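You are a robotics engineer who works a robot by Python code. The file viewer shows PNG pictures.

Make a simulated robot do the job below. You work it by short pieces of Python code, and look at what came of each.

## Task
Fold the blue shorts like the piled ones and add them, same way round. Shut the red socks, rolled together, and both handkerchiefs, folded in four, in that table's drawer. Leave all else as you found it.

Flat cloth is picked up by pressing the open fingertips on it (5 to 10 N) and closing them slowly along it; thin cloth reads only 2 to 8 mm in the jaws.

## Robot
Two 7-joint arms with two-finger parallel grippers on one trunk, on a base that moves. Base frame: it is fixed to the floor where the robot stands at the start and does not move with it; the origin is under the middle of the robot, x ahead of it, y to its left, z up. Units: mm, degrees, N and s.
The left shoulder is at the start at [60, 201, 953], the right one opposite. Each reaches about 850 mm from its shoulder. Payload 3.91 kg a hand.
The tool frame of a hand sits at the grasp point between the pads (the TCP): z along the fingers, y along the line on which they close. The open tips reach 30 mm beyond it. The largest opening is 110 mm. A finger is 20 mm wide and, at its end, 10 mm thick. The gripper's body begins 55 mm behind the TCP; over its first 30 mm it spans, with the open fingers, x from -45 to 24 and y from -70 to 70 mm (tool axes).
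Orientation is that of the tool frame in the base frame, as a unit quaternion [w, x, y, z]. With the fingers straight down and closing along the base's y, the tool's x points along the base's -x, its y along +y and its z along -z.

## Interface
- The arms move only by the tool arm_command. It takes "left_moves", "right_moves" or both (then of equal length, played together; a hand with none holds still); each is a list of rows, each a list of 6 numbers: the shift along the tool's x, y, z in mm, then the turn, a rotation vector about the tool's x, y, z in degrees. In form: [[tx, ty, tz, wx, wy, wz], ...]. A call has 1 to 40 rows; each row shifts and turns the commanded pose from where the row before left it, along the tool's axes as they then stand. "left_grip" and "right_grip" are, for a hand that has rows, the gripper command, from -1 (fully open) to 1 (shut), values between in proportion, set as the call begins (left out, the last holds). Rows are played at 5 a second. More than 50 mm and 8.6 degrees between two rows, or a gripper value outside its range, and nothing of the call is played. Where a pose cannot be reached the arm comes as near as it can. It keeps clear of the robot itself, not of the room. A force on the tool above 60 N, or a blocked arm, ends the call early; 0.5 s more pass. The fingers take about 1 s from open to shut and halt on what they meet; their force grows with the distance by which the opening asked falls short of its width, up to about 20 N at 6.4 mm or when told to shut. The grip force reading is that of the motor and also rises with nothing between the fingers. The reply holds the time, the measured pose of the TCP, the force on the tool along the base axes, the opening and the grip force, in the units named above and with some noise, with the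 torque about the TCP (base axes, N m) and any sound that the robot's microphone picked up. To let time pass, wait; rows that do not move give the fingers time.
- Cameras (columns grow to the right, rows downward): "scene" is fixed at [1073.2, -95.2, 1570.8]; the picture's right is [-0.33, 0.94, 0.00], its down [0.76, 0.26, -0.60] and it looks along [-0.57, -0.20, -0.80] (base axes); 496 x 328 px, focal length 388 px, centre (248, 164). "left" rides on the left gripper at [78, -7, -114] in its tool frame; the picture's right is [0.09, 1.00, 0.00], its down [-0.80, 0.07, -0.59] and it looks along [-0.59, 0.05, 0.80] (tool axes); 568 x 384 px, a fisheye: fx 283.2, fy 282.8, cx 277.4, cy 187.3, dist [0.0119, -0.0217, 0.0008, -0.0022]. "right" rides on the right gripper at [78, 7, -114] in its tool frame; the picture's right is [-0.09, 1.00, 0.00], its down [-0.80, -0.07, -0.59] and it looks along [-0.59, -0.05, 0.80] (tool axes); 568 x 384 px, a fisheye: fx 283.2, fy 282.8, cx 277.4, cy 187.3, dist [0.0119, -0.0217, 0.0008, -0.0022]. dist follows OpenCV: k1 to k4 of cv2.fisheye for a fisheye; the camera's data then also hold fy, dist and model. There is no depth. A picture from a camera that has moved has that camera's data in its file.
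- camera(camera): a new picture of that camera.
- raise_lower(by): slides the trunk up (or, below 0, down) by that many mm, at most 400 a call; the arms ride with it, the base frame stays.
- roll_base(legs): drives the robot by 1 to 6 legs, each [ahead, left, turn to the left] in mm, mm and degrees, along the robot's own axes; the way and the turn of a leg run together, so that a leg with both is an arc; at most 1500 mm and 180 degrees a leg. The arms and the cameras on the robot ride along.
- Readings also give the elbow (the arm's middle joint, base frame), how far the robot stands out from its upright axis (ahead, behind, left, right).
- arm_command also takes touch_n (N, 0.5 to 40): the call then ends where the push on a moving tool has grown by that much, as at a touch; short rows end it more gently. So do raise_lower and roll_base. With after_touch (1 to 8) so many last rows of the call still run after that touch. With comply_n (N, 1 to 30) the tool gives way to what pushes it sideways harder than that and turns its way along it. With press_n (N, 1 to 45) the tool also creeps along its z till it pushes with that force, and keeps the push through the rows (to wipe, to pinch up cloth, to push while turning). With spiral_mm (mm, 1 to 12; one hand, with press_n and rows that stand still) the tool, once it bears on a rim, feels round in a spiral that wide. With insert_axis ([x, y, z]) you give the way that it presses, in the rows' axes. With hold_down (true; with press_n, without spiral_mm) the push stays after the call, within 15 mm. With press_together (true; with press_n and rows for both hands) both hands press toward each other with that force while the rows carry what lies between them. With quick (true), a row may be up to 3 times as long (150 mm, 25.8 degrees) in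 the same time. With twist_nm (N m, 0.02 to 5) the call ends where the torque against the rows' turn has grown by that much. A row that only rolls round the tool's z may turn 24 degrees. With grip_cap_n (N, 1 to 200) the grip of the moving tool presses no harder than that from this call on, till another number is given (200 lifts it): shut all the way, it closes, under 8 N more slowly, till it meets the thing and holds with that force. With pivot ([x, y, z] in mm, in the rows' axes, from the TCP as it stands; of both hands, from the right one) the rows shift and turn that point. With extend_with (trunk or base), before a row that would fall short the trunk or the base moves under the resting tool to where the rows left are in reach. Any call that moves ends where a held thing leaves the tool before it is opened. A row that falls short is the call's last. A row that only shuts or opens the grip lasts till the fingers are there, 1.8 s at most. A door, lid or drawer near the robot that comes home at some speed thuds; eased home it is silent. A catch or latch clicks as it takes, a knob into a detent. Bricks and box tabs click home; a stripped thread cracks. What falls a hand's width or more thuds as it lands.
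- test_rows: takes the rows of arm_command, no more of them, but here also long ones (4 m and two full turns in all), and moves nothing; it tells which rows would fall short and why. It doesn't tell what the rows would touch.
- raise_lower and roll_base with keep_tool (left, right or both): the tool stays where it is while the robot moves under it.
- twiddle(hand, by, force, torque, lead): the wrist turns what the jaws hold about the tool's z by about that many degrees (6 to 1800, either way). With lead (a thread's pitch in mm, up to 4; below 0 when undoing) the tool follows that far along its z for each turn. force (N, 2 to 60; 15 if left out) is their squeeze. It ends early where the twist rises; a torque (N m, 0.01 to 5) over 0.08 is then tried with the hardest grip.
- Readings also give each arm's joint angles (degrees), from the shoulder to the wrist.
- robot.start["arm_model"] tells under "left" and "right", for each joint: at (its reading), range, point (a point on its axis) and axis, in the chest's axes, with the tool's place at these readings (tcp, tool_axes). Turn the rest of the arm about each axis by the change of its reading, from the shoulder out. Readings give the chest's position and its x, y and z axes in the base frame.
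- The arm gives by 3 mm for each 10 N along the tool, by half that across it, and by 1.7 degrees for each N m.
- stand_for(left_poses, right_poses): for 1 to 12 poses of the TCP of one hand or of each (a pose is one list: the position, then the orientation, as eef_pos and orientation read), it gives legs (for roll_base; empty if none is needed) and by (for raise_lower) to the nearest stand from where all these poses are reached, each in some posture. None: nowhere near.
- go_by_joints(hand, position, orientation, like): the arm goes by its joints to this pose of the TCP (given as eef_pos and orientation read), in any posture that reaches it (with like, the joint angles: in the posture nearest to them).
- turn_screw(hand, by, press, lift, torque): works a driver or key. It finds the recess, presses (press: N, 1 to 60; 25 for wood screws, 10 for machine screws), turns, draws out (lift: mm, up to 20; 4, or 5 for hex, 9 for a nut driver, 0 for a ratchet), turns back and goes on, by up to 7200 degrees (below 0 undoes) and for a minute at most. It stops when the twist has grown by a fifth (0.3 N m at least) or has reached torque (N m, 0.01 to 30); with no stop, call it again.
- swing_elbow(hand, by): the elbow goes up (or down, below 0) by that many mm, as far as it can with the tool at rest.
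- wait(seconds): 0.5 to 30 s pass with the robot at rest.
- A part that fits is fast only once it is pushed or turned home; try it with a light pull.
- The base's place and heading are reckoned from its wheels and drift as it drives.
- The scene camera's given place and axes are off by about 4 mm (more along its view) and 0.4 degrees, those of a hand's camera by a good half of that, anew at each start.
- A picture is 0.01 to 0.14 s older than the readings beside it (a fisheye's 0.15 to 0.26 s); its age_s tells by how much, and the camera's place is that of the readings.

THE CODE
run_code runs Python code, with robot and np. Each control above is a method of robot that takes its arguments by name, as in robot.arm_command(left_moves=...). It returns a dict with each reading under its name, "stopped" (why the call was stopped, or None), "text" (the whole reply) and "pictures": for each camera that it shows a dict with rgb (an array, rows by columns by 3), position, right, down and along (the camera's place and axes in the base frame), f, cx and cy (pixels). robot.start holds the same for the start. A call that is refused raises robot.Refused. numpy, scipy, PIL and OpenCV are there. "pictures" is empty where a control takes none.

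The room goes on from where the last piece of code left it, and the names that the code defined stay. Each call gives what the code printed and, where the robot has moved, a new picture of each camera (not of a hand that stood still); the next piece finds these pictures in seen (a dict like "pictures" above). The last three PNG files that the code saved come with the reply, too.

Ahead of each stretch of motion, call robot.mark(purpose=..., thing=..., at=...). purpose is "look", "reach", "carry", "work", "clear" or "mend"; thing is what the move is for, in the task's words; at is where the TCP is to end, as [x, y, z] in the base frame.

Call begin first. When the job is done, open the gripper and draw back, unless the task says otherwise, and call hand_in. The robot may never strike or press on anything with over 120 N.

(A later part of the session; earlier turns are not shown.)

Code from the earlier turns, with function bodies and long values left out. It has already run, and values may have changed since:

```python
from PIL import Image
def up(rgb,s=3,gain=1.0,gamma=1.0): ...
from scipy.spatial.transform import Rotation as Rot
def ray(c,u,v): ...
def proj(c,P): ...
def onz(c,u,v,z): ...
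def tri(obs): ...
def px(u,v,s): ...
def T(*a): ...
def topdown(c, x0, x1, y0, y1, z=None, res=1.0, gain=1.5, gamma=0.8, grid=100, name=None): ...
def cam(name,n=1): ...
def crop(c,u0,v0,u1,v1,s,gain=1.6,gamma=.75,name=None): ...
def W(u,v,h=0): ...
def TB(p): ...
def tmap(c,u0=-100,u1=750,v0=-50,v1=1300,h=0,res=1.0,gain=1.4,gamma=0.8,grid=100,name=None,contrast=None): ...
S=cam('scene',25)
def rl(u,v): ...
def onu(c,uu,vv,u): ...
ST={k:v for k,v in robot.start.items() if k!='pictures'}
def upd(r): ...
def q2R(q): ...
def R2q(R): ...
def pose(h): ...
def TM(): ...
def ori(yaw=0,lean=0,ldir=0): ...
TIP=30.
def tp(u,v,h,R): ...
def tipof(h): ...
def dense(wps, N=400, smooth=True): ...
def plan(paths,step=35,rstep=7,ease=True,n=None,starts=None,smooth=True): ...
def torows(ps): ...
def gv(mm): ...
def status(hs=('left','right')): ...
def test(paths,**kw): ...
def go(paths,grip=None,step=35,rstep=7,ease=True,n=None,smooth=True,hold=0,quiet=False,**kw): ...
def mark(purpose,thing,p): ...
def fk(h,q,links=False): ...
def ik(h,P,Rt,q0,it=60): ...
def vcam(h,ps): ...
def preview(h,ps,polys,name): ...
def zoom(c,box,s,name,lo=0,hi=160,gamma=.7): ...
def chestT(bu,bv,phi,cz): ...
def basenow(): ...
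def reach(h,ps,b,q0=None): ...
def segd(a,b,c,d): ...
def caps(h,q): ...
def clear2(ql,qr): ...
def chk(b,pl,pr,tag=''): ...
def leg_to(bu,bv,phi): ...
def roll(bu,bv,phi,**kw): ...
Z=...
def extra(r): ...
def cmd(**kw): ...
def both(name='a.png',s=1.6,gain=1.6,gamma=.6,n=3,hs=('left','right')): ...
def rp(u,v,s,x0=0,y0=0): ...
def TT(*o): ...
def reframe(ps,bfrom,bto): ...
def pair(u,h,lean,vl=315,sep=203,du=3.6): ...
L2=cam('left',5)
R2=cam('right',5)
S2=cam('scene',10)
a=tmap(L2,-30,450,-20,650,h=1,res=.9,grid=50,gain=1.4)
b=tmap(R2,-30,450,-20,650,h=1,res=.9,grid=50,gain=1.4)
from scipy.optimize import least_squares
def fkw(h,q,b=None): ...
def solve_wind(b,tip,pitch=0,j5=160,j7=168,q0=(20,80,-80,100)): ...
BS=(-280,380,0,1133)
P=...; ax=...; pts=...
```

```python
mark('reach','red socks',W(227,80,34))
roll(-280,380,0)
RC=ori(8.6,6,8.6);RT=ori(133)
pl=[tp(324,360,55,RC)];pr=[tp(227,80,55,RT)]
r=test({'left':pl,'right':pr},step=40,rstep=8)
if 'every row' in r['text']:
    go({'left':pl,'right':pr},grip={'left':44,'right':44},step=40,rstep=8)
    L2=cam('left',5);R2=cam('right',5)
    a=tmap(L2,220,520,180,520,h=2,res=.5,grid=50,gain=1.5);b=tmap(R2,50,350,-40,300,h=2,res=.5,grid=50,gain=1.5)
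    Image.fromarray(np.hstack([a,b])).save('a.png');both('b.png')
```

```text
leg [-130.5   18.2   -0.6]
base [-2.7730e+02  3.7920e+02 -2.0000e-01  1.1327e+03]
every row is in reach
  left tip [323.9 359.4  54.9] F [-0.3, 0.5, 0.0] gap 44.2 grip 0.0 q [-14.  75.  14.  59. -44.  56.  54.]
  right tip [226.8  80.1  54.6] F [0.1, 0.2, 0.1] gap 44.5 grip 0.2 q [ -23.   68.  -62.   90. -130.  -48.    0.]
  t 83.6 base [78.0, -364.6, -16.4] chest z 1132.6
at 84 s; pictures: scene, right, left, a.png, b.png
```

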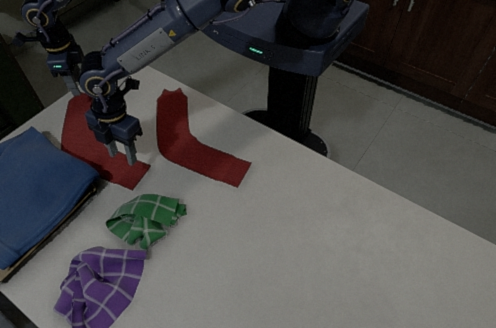

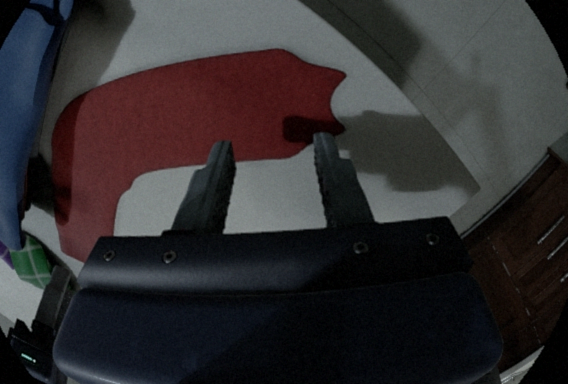

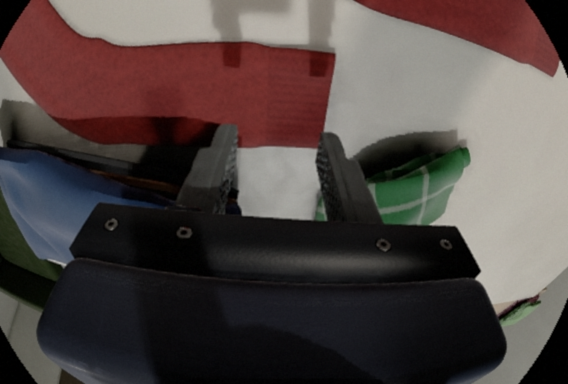

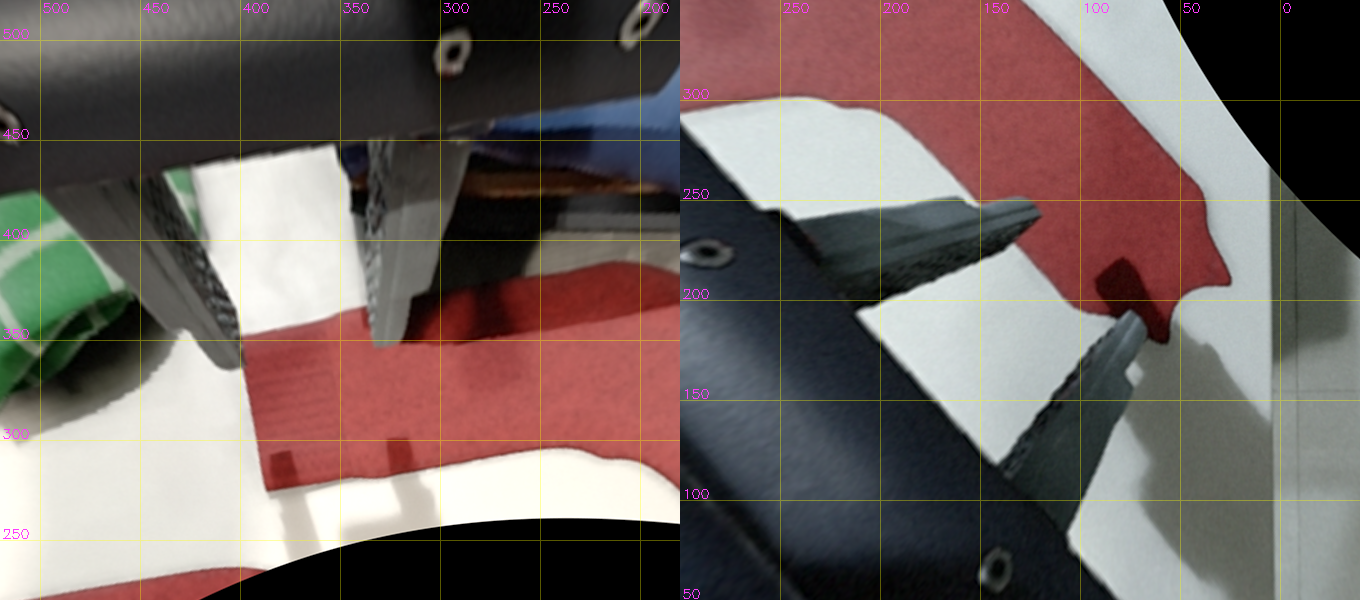

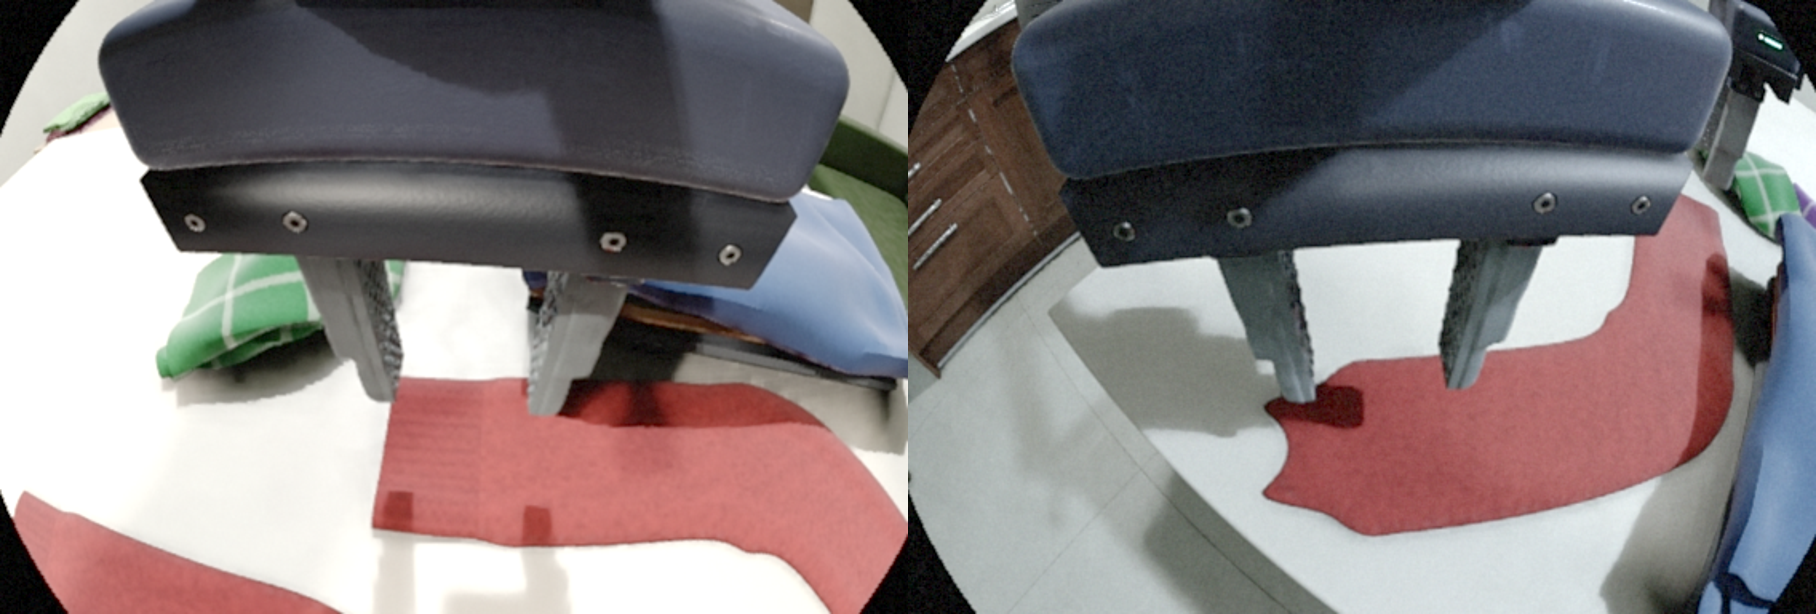

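```python
def press(hs,n=7.,rows=6):
    r=cmd(**{h+'_moves':[Z]*rows for h in hs},press_n=n)
    for i in range(3):
        need=[h for h in hs if abs(np.dot(ST[h+'_contact_force'],pose(h)[1][:,2]))<n-2.2]
        if not need: break
        r=cmd(**{h+'_moves':[Z]*3 for h in hs},press_n=n)
    status(hs)
def pinch(hs,n=7.,full=True):
    cmd(**{h+'_moves':[Z] for h in hs},**{h+'_grip':1 for h in hs},press_n=n,grip_cap_n=7.8);status(hs)
    if full:
        cmd(**{h+'_moves':[Z] for h in hs},**{h+'_grip':1 for h in hs},grip_cap_n=200);status(hs)
pl=[tp(319,356,6,RC)];pr=[tp(233,80,6,RT)]
go({'left':pl,'right':pr},step=25,quiet=True)
press(['left','right'])
mark('work','red socks',pr[0][0])
pinch(['left','right'])
both()
```

```text
left tip [320.3 356.9  -0.9] F [-1.0, 0.2, 7.0] gap 44.2 grip 0.1 q [-13.  81.  13.  57. -47.  52.  55.]
  right tip [233.8  79.1  -1.7] F [-1.3, 0.2, 7.6] gap 44.5 grip 0.1 q [ -18.   74.  -57.   86. -126.  -43.   -2.]
  t 86.8 base [78.0, -364.6, -16.4] chest z 1132.6
  left tip [320.9 356.3  -0.8] F [0.7, -1.6, 5.9] gap 5.5 grip 6.6 q [-13.  81.  13.  57. -47.  51.  55.]
  right tip [235.   79.6  -1.7] F [1.6, 1.4, 7.2] gap 3.9 grip 8.4 q [ -18.   74.  -57.   86. -126.  -43.   -2.]
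  t 90.3 base [78.0, -364.6, -16.4] chest z 1132.5
  left tip [320.9 356.5  -0.8] F [-0.9, -1.4, 5.4] gap 3.9 grip 20.1 q [-13.  82.  13.  57. -46.  52.  55.]
  right tip [235.   79.6  -1.7] F [1.7, 1.3, 7.0] gap 3.4 grip 20.2 q [ -18.   74.  -57.   86. -126.  -44.   -2.]
  t 91.0 base [78.0, -364.6, -16.4] chest z 1132.5
at 91 s; pictures: scene, right, left, a.png
```

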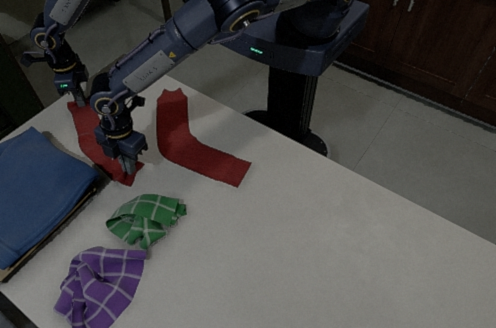

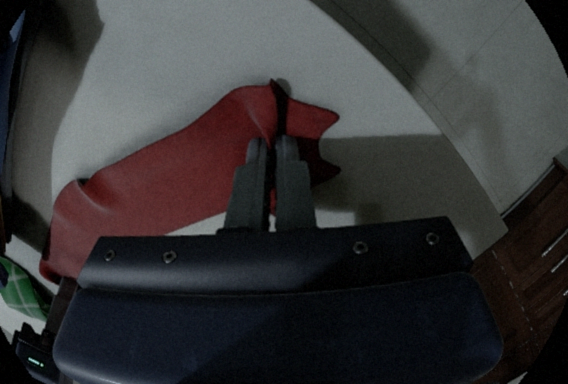

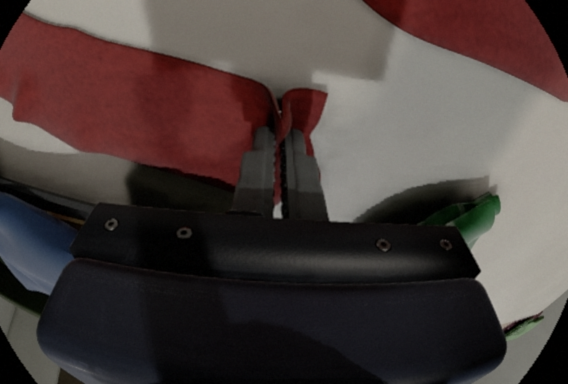

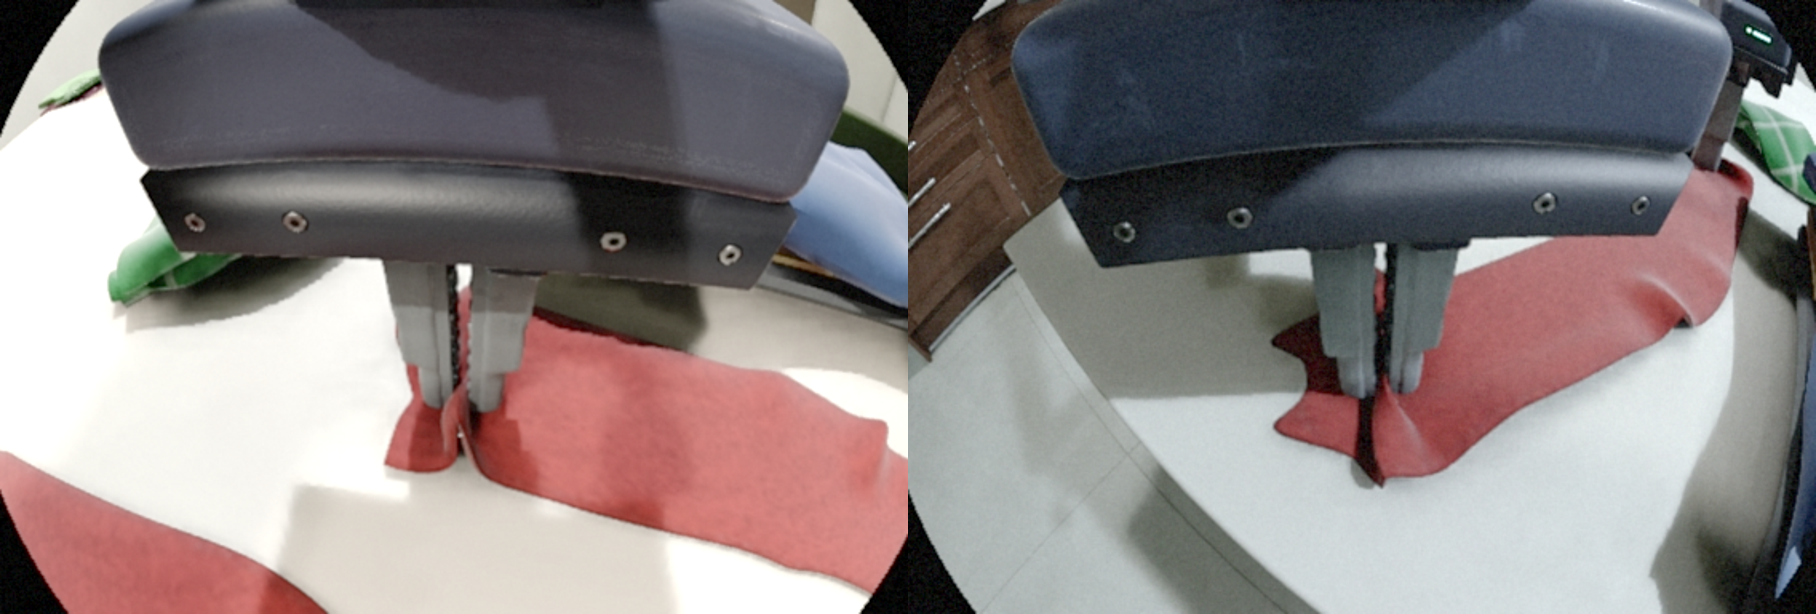

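```python
RC0=ori(8.6)
pl=[tp(305,352,90,RC),tp(262,440,125,RC0),tp(245,504,100,RC0),tp(170,536,10,RC0)]
pr=[tp(232,108,90,RT),tp(188,198,125,RT),tp(171,262,100,RT),tp(96,294,10,RT)]
r=test({'left':pl,'right':pr},step=28)
if 'every row' in r['text']:
    mark('carry','red socks',pr[-1][0])
    go({'left':pl[:3],'right':pr[:3]},step=32,quiet=True)
    both('b.png',n=1)
    go({'left':pl[3:],'right':pr[3:]},step=20)
    both()
    tmap(cam('scene',4),-30,450,-20,650,h=1,res=.7,grid=50,gain=1.4,name='c.png')
```

```text
every row is in reach
  left tip [169.1 535.1  10.2] F [0.4, 0.1, 0.1] gap 3.6 grip 20.3 q [  3.  56.   6. 104. -54.  32.  58.]
  right tip [ 96.  293.1  10.3] F [0.1, -0.3, 0.4] gap 3.4 grip 19.7 q [ -53.   73.  -46.  116. -111.  -29.    9.]
  t 96.6 base [78.0, -364.6, -16.4] chest z 1132.2
at 97 s; pictures: scene, right, left, b.png, a.png, c.png
```

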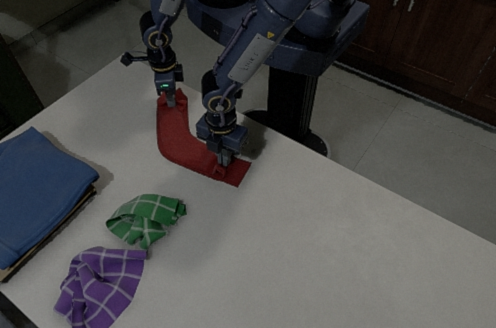

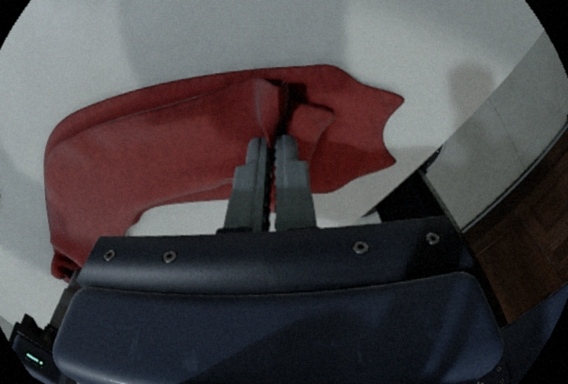

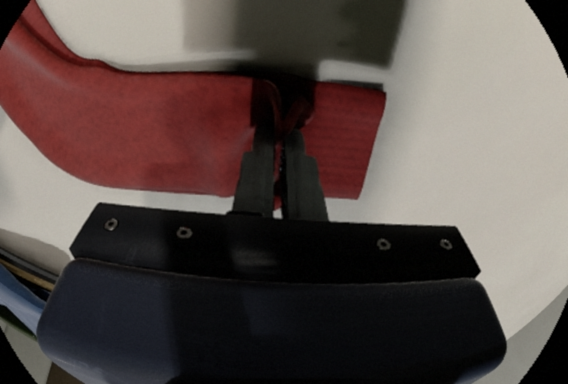

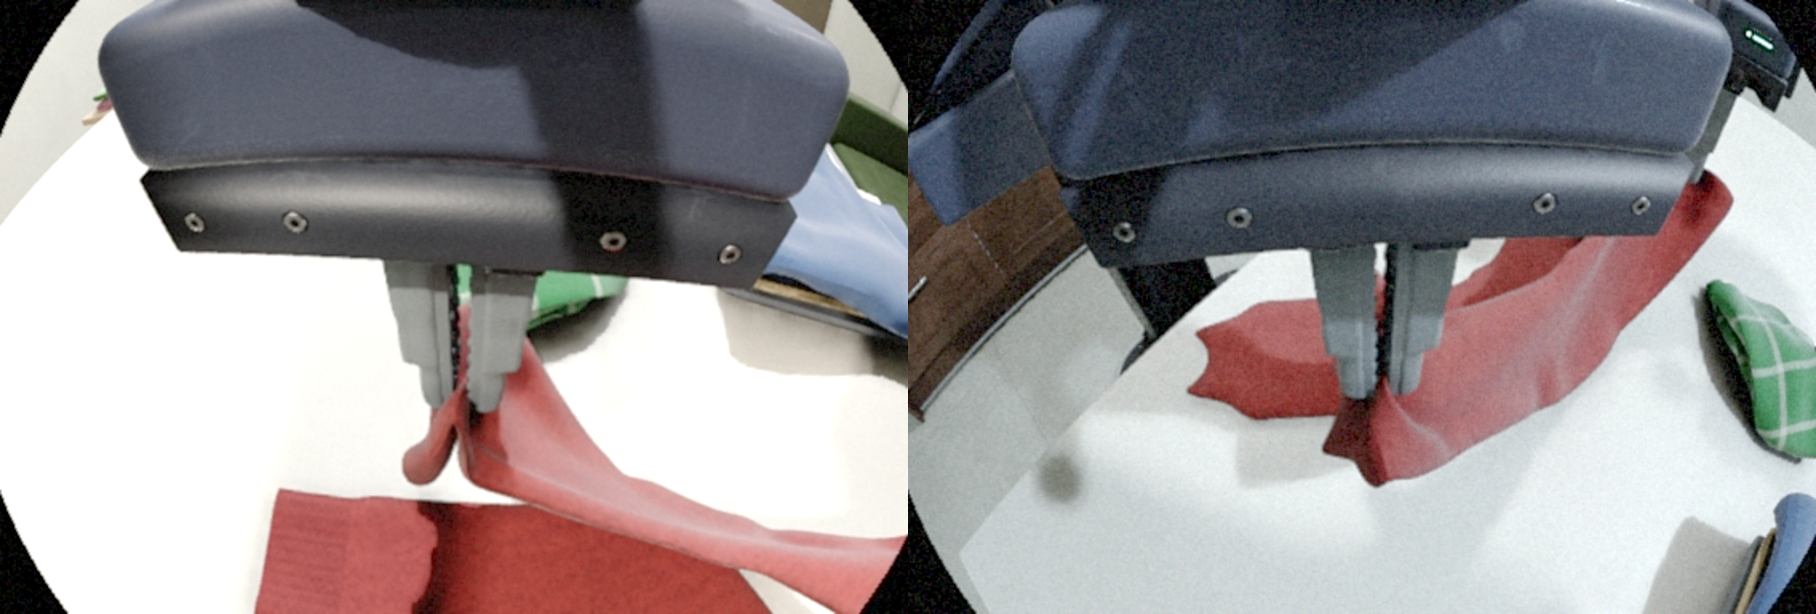

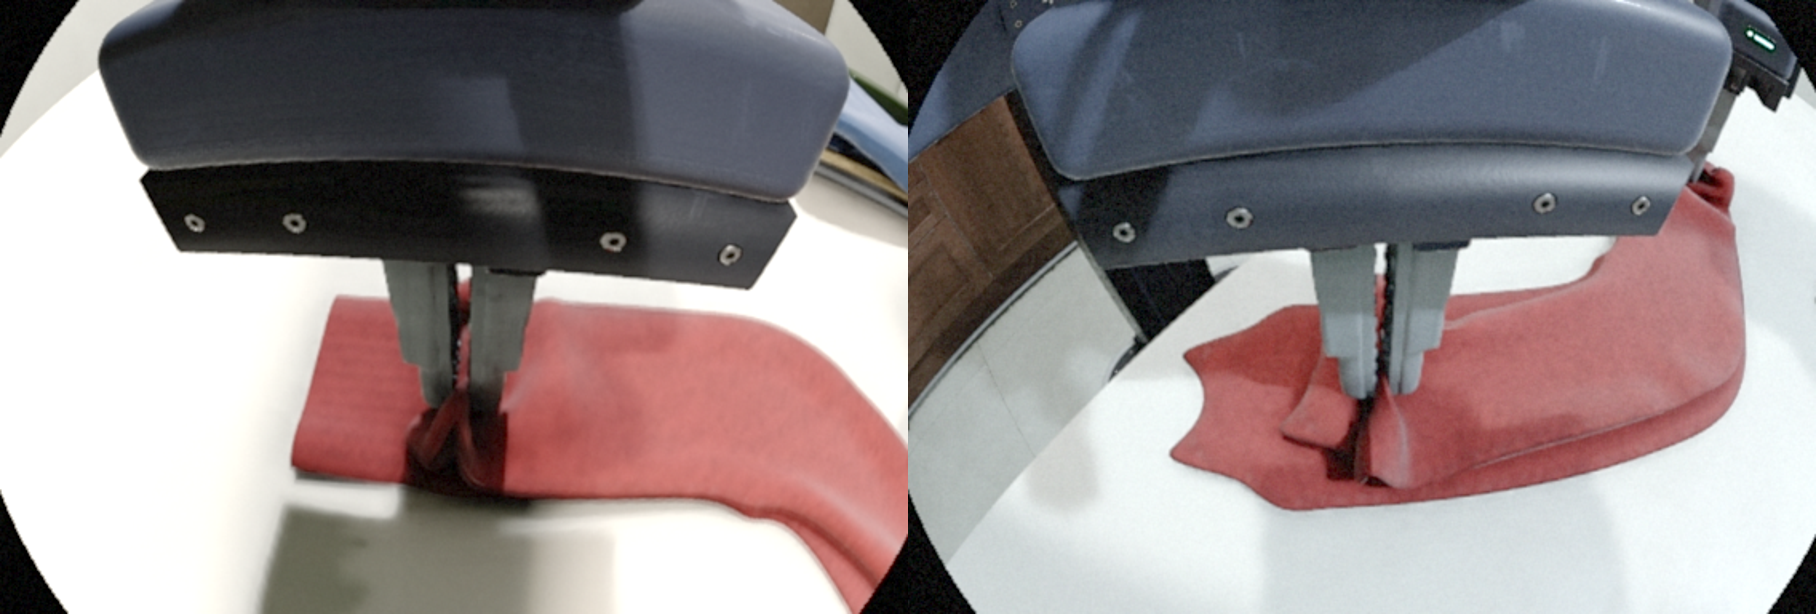

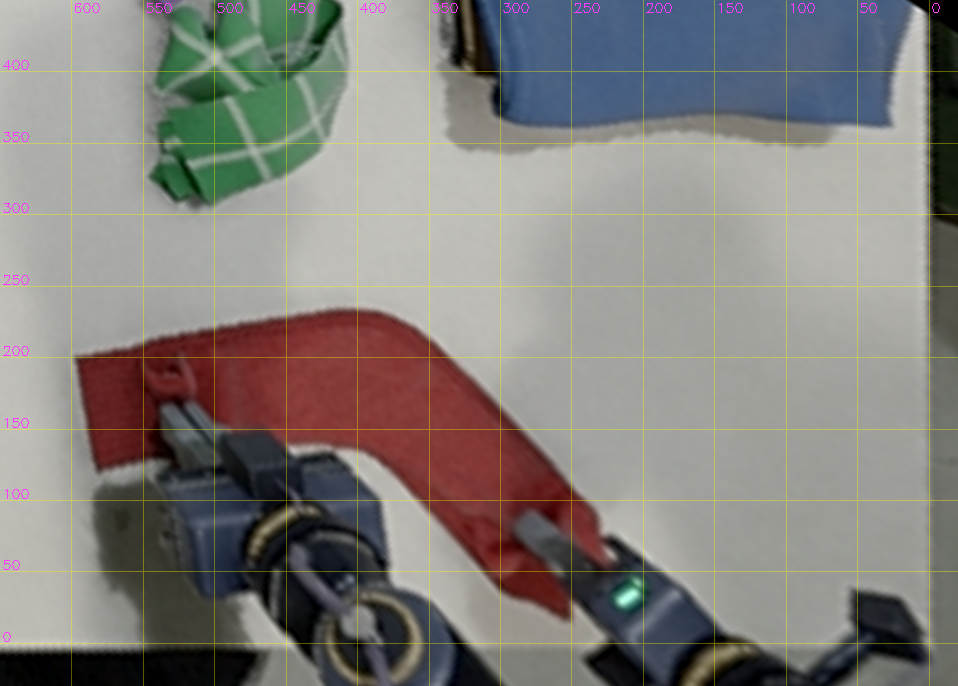

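```python
pl=[tp(167,556,7,RC0)];pr=[tp(83,278,6,RT)]
mark('clear','red socks',pl[0][0])
go({'left':pl,'right':pr},grip={'left':50,'right':46},n=4,ease=True)
both()
```

```text
left tip [168.  556.2   6.9] F [0.6, 0.0, 0.2] gap 50.2 grip 0.1 q [  6.  55.   6. 104. -53.  32.  55.]
  right tip [ 83.  277.2   5.8] F [0.2, 0.0, 0.1] gap 46.3 grip 0.1 q [ -50.   71.  -44.  119. -108.  -25.    3.]
  t 98.2 base [78.0, -364.6, -16.4] chest z 1132.2
at 98 s; pictures: scene, right, left, a.png
```

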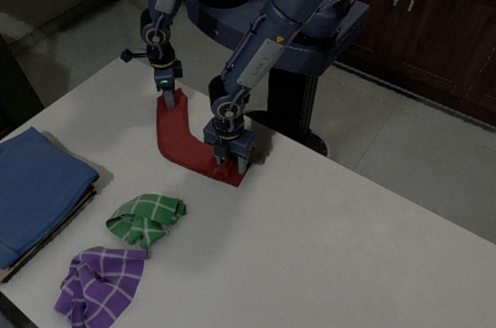

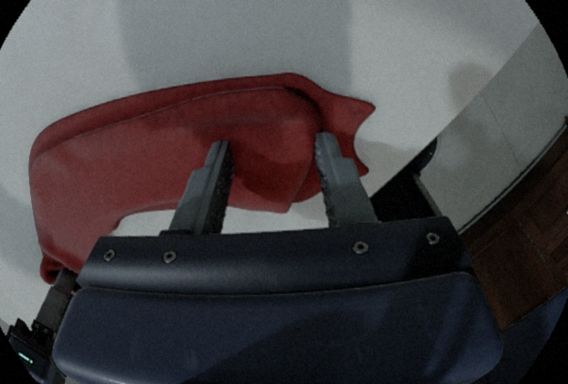

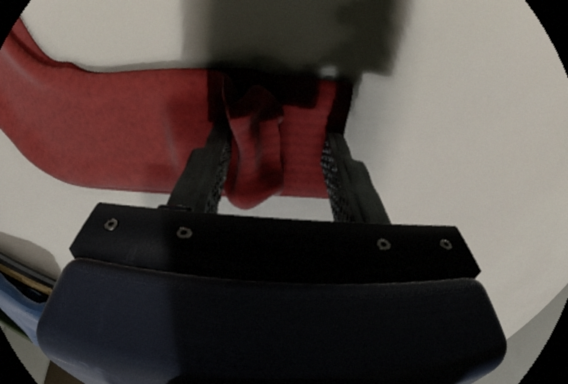

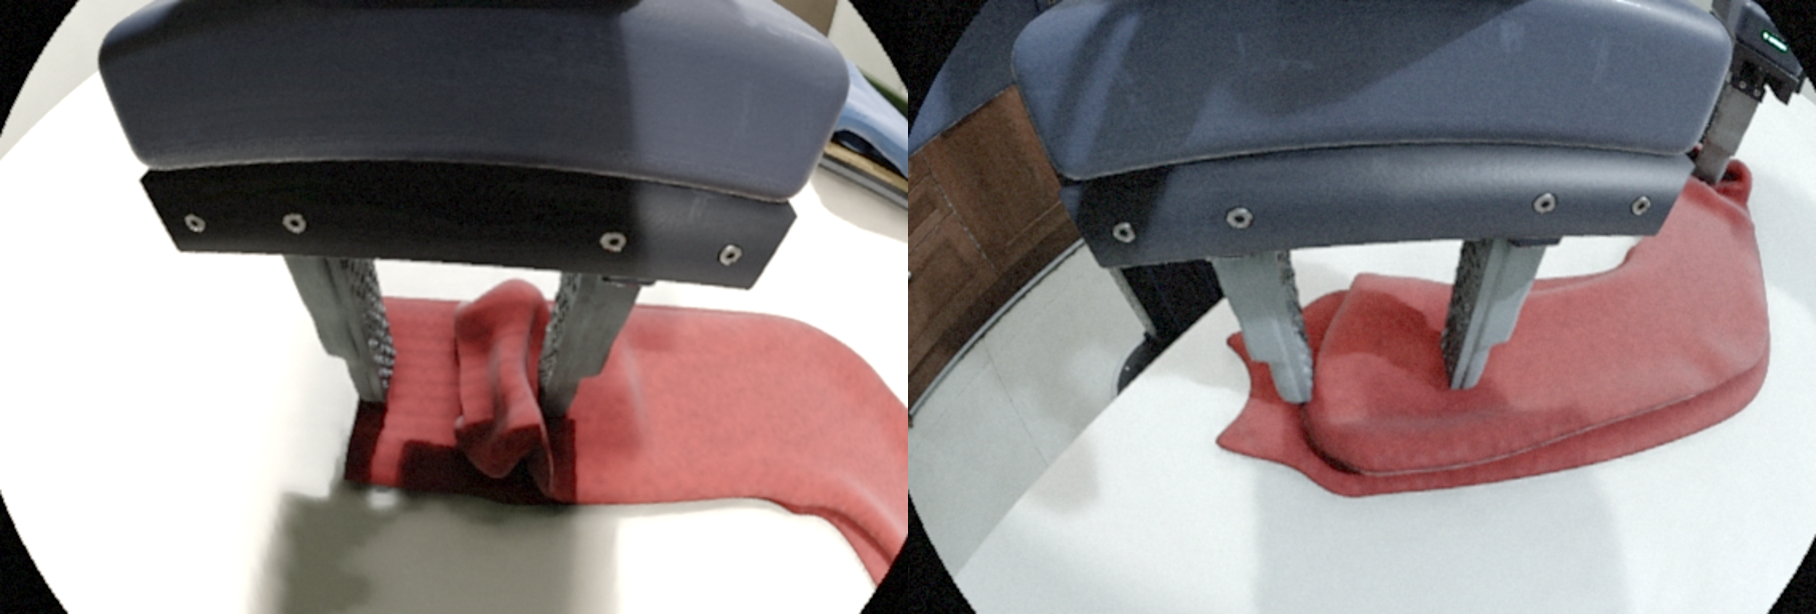

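```python
L2=cam('left',15);R2=cam('right',10)
zoom(L2,(200,160,400,330),7,'a.png',hi=80,gamma=.7)
zoom(R2,(170,150,400,330),6,'b.png',hi=110,gamma=.7)
tmap(R2,-20,200,180,420,h=2,res=.3,grid=20,gain=1.8,name='c.png')
```

```text
at 98 s; pictures: a.png, b.png, c.png
```

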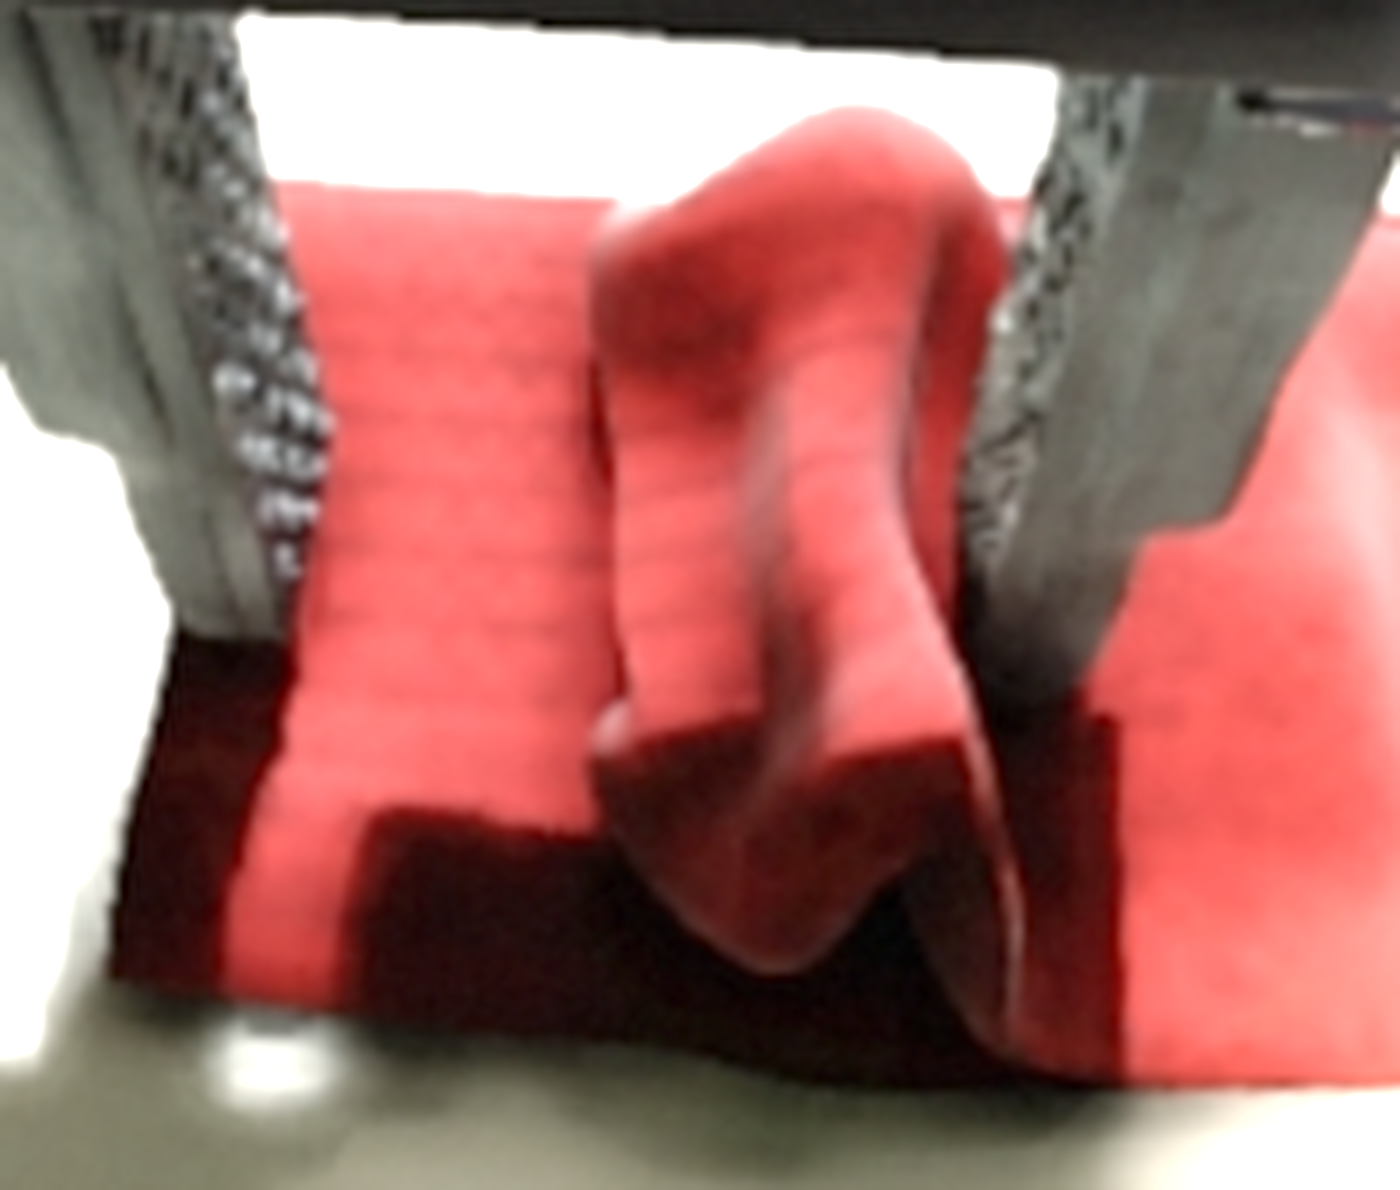

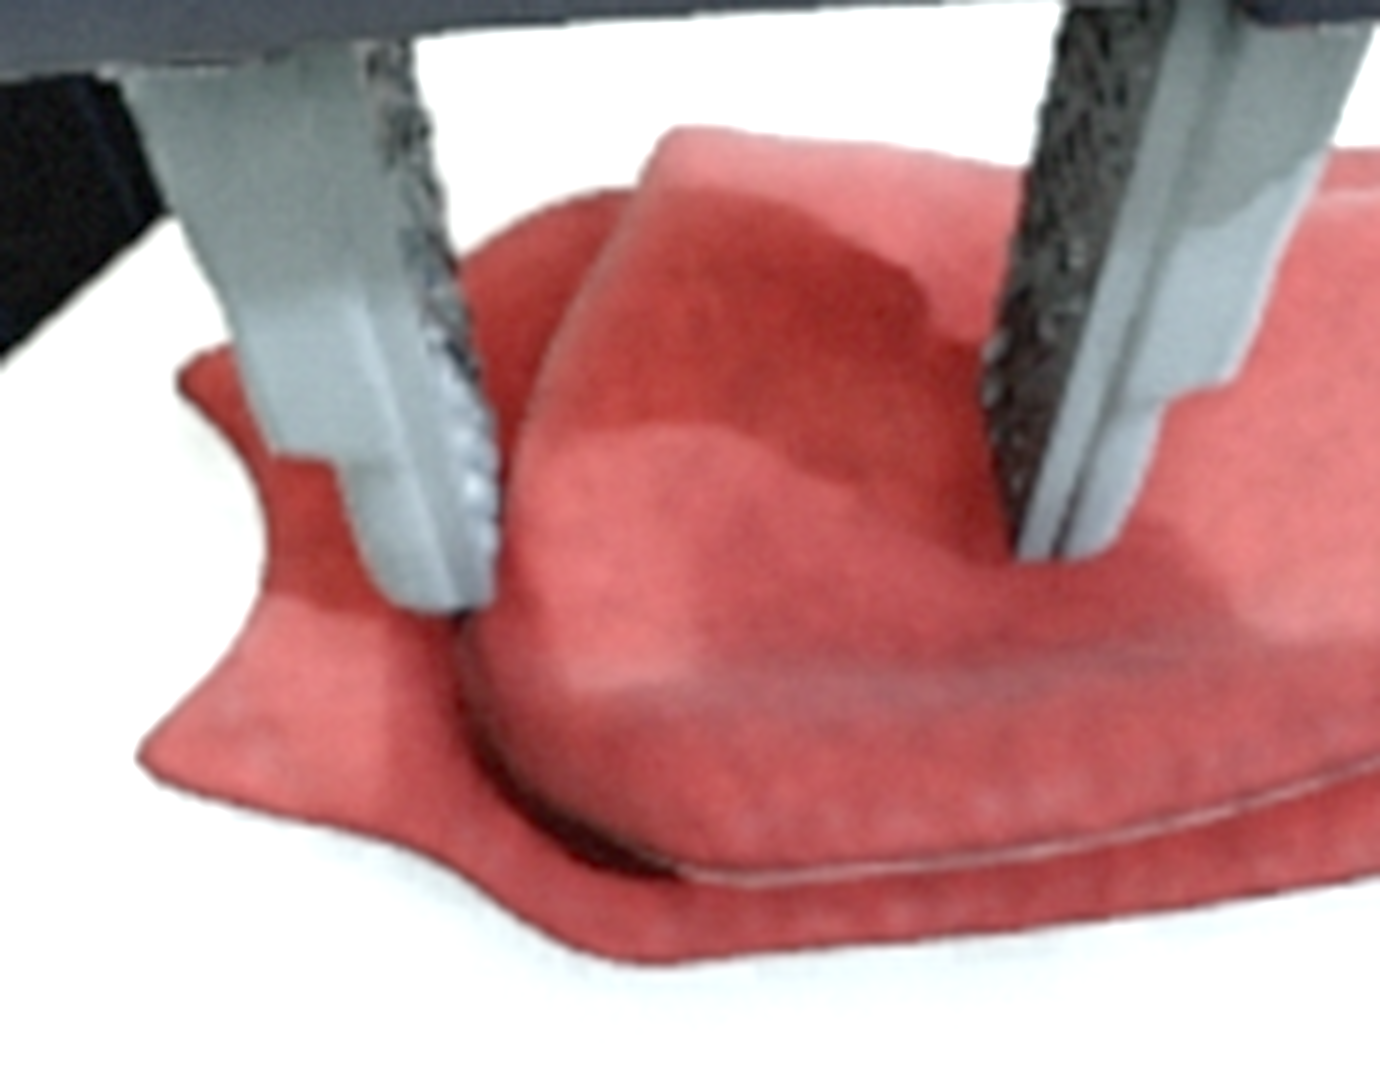

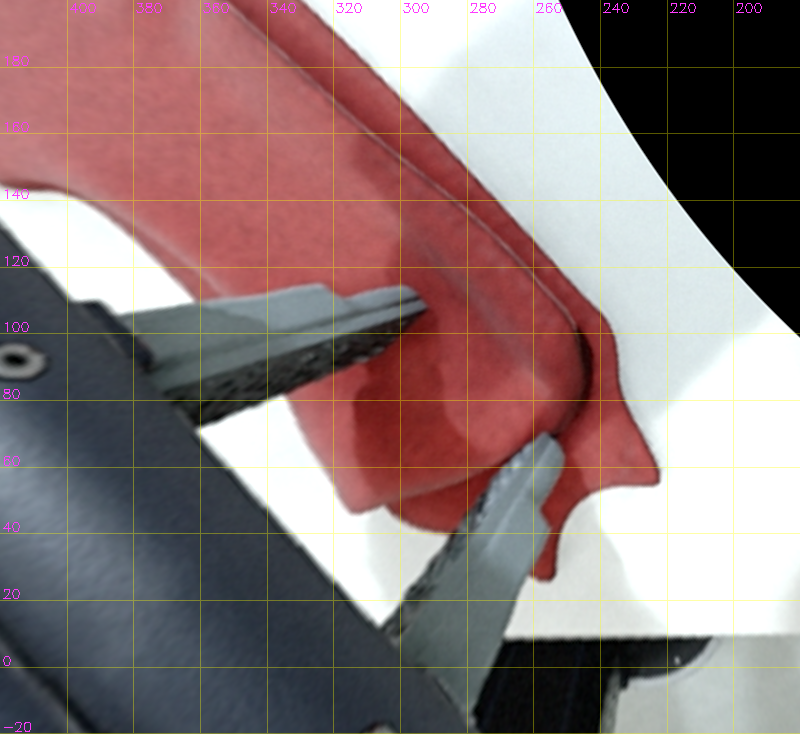

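```python
BS=basenow();print(BS)
for tip in [(237,266,400),(237,330,360),(220,380,360),(220,420,350),(200,400,380)]:
    q,c,az,rollv=solve_wind(BS,np.array(tip),q0=(40,60,90,100))
    Rt=TM().T@fkw('left',q,BS)[1]
    th=np.degrees(np.arctan2(-Rt[2,1],-Rt[2,0]))
    zw=Rt[:,2];c=np.array(tip)-zw*18
    hp=tp(c[0],c[1],c[2]+18,ori(180+az))
    qq=q.copy();qq[4]-=th/2;qq[6]-=th/2
    a=reach('right',hp,BS,ST['right_joint angles'])
    print(tip,q.round(),'az',round(az),'th',round(th),'px',proj(S,W(*tip)).round(),'R',a[0].round(),round(a[1],1),'clear',round(clear2(qq,a[0])))
```

```text
(np.float64(-277.42315032827145), np.float64(379.198306512486), np.float64(-0.25), 1132.2)
(237, 266, 400) [ 32.  68.  76. 106. 160.   0. 168.] az -70 th 47 px [73. -8.] R [ -58.   59.  -92.   61. -137. -102.   57.] 0.4 clear -7
(237, 330, 360) [ 45.  72.  77. 113. 160.   0. 168.] az -66 th 54 px [104.  23.] R [ -62.   65.  -89.   64. -133.  -98.   59.] 0.2 clear -7
(220, 380, 360) [ 55.  70.  81. 119. 160.   0. 168.] az -62 th 54 px [130.  28.] R [ -67.   66.  -87.   63. -133.  -99.   62.] 0.2 clear -7
(220, 420, 350) [ 62.  70.  82. 122. 160.   0. 168.] az -58 th 56 px [147.  41.] R [ -67.   68.  -83.   59. -132.  -98.   64.] 0.2 clear -7
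(200, 400, 380) [ 60.  65.  85. 124. 160.   0. 168.] az -61 th 50 px [143.  17.] R [ -70.   64.  -85.   62. -135. -100.   65.] 0.3 clear -7
at 98 s; pictures: none, as the robot has not moved
```

```python
pl=[tp(167,560,45,RC0),tp(175,565,170,ori(8.6,15,-60))];pr=[tp(83,278,4,RT),tp(83,278,3,RT)]
mark('clear','red socks',pl[-1][0])
go({'left':pl,'right':pr},step=40)
mark('work','red socks',pr[-1][0])
press(['right'],7.5,4)
pinch(['right'])
both()
```

```text
left tip [174.1 565.  170.2] F [0.5, 0.0, -0.3] gap 50.2 grip 0.1 q [ 24.  30.  27. 111. -33.  39.  32.]
  right tip [ 83.1 279.    2.9] F [0.0, -0.3, 0.4] gap 46.3 grip 0.1 q [ -49.   72.  -44.  118. -108.  -25.    3.]
  t 100.0 base [78.0, -364.6, -16.4] chest z 1132.8
  right tip [8.32e+01 2.79e+02 1.00e-01] F [-1.1, -0.3, 7.7] gap 46.3 grip 0.1 q [ -49.   72.  -43.  118. -107.  -25.    2.]
  t 100.9 base [78.0, -364.6, -16.4] chest z 1132.9
  right tip [8.380e+01 2.789e+02 1.000e-01] F [0.6, 0.2, 7.3] gap 8.6 grip 8.8 q [ -49.   72.  -43.  118. -107.  -24.    2.]
  t 103.9 base [78.0, -364.6, -16.4] chest z 1132.8
  right tip [8.380e+01 2.789e+02 1.000e-01] F [0.9, 0.4, 7.5] gap 8.6 grip 9.6 q [ -49.   72.  -43.  118. -107.  -24.    2.]
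  t 104.2 base [78.0, -364.6, -16.4] chest z 1132.8
at 104 s; pictures: scene, right, left, a.png
```

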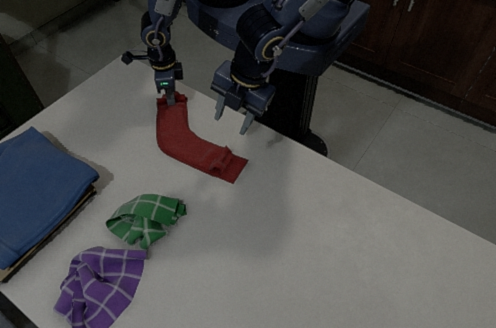

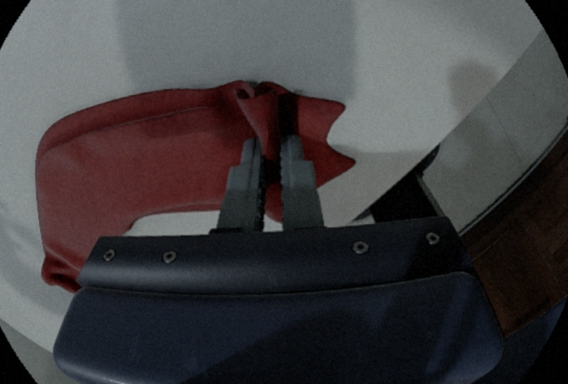

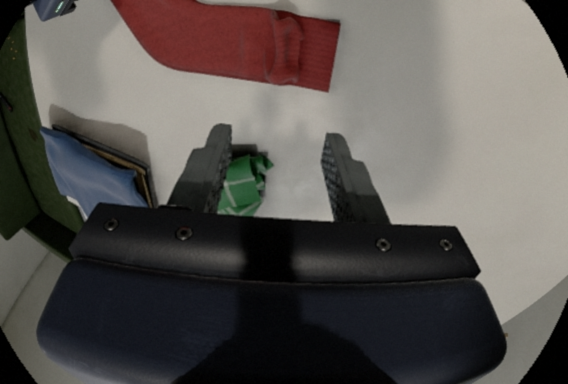

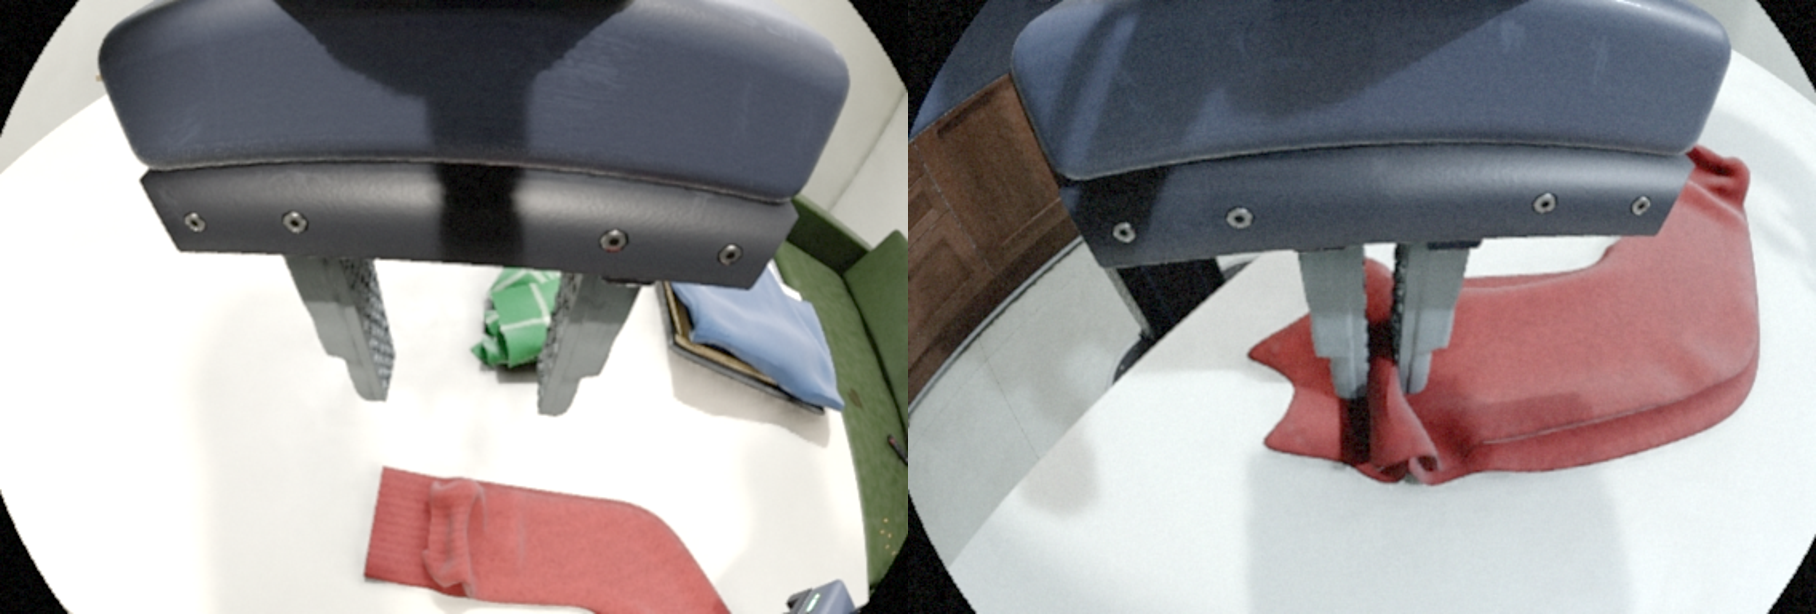

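```python
BS=basenow()
qw,c,az,_=solve_wind(BS,np.array((220,400,355)),q0=(40,60,90,100))
Rt=TM().T@fkw('left',qw,BS)[1];th=np.degrees(np.arctan2(-Rt[2,1],-Rt[2,0]))
qs=qw.copy();qs[4]-=th/2;qs[6]-=th/2
print(qs.round(1),az,(TM().T@fkw('left',qs,BS)[1]).round(2))
q0=np.array(ST['left_joint angles']);qr=np.array(ST['right_joint angles'])
for t in np.linspace(0,1,6):
    q=q0+(qs-q0)*t;P,R=fkw('left',q,BS);print(TB(P+R[:,2]*30).round(),round(clear2(q,qr)))
print('model err',fkw('left',q0,BS)[0]-pose('left')[0],np.degrees(Rot.from_matrix(fkw('left',q0,BS)[1]@pose('left')[1].T).as_rotvec()))
print(ST['chest position'],ST['chest axes'],ST['robot x, y, heading'])
```

```text
[ 58.7  70.   81.2 120.7 132.6   0.  140.6] -60.22223504479088 [[-0.    0.87  0.5 ]
 [ 0.    0.5  -0.87]
 [-1.   -0.   -0.  ]]
[175. 564. 172.] 178
[157. 440. 194.] 106
[174. 374. 253.] 70
[207. 364. 302.] 87
[227. 381. 329.] 107
[220. 400. 355.] 90
model err [ 0.97765048 -1.90446828  2.07912599] [-0.10802527 -0.28540189 -0.23193699]
[76.8, -364.0, 1132.8] [[0.9604, -0.2785, -0.0016], [0.2785, 0.9604, -0.001], [0.0018, 0.0005, 1.0]] [78.0, -364.6, -16.4]
at 104 s; pictures: none, as the robot has not moved
```

```python
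status()
def fkr(h,q):
    c=np.array(ST['chest position']);A=np.array(ST['chest axes']).T
    P,R=fk(h,q);U,_,Vt=np.linalg.svd(A@R)
    return c+A@P,U@Vt
def byj(h,q):
    P,R=fkr(h,q)
    r=upd(robot.go_by_joints(hand=h,position=[float(x) for x in P],orientation=R2q(R),like=[float(x) for x in q]));extra(r)
    if r['stopped']:print('STOPPED',r['stopped'])
    status([h]);return r
mark('reach','red socks',fkr('left',qs)[0])
try:
    r=byj('left',qs);print([l for l in r['text'].split('\n') if 'allow' in l]);print((TM().T@pose('left')[1]).round(2))
except robot.Refused as e: print('refused',e)
```

```text
  left tip [173.9 565.2 169.8] F [0.3, 0.3, -0.3] gap 50.2 grip 0.1 q [ 24.  30.  27. 111. -33.  39.  32.]
  right tip [8.380e+01 2.789e+02 1.000e-01] F [0.9, 0.4, 7.5] gap 8.6 grip 9.6 q [ -49.   72.  -43.  118. -107.  -24.    2.]
  t 104.2 base [78.0, -364.6, -16.4] chest z 1132.8
  left tip [219.  403.  354.1] F [0.9, -0.3, -0.5] gap 50.2 grip 0.0 q [ 59.  70.  82. 121. 129.  -0. 144.]
  t 108.7 base [78.0, -364.6, -16.4] chest z 1133.7
[]
[[ 0.    0.87  0.5 ]
 [ 0.    0.5  -0.87]
 [-1.    0.    0.  ]]
at 109 s; pictures: scene, left
```

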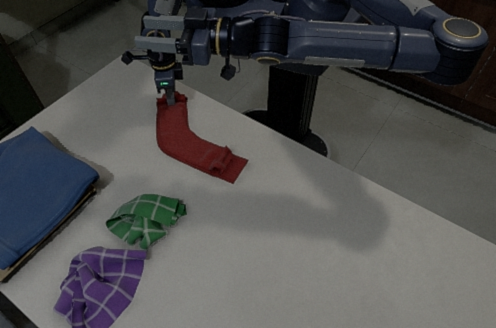

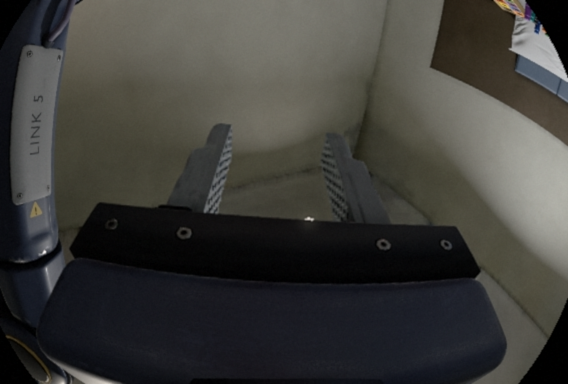

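```python
print(robot.test_rows(left_moves=[[0,0,0,0,0,20.]]*29)['text'])
pw,Rw=pose('left');tw=tipof('left');zw=(TM().T@Rw)[:,2]
RH=ori(120)
print((TM().T@RH).round(2),tw)
def hold(d,dh): 
    c=tw+zw*d;return tp(c[0],c[1],c[2]+dh,RH)
for dh in (18,25,35):
    pr=[tp(120,290,120,RT),tp(200,290,280,ori(125)),hold(95,dh),hold(-18,dh)]
    print(dh,end=' ');test({'right':pr},step=40)
```

```text
every row is in reach
[[ 0.5  -0.87  0.  ]
 [-0.87 -0.5   0.  ]
 [ 0.    0.   -1.  ]] [219.04981237 403.01133633 354.1       ]
18 every row is in reach
25 every row is in reach
35 every row is in reach
at 109 s; pictures: scene
```

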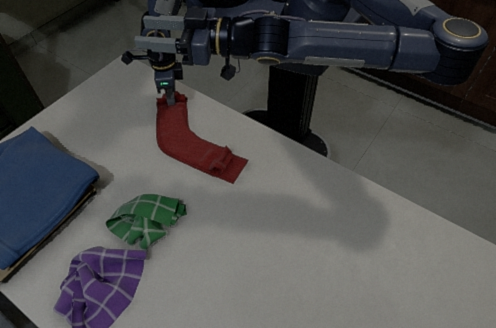

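```python
pr=[tp(120,290,120,RT),tp(205,290,280,ori(125)),hold(90,22)]
mark('carry','red socks',hold(-18,20)[0])
go({'right':pr},grip={'right':0},step=30)
both(n=3)
crop(cam('scene',4),60,0,300,200,5,gain=2.2,gamma=.7,name='b.png')
```

```text
right tip [264.7 325.1 372.8] F [0.3, -0.1, -0.3] gap 8.3 grip 8.3 q [ -54.   61.  -78.   57. -141.  -96.   56.]
  t 112.5 base [78.0, -364.6, -16.4] chest z 1133.7
  off by right [ 0.7 -0.2 -3.3]
at 114 s; pictures: scene, right, left, a.png, b.png
```

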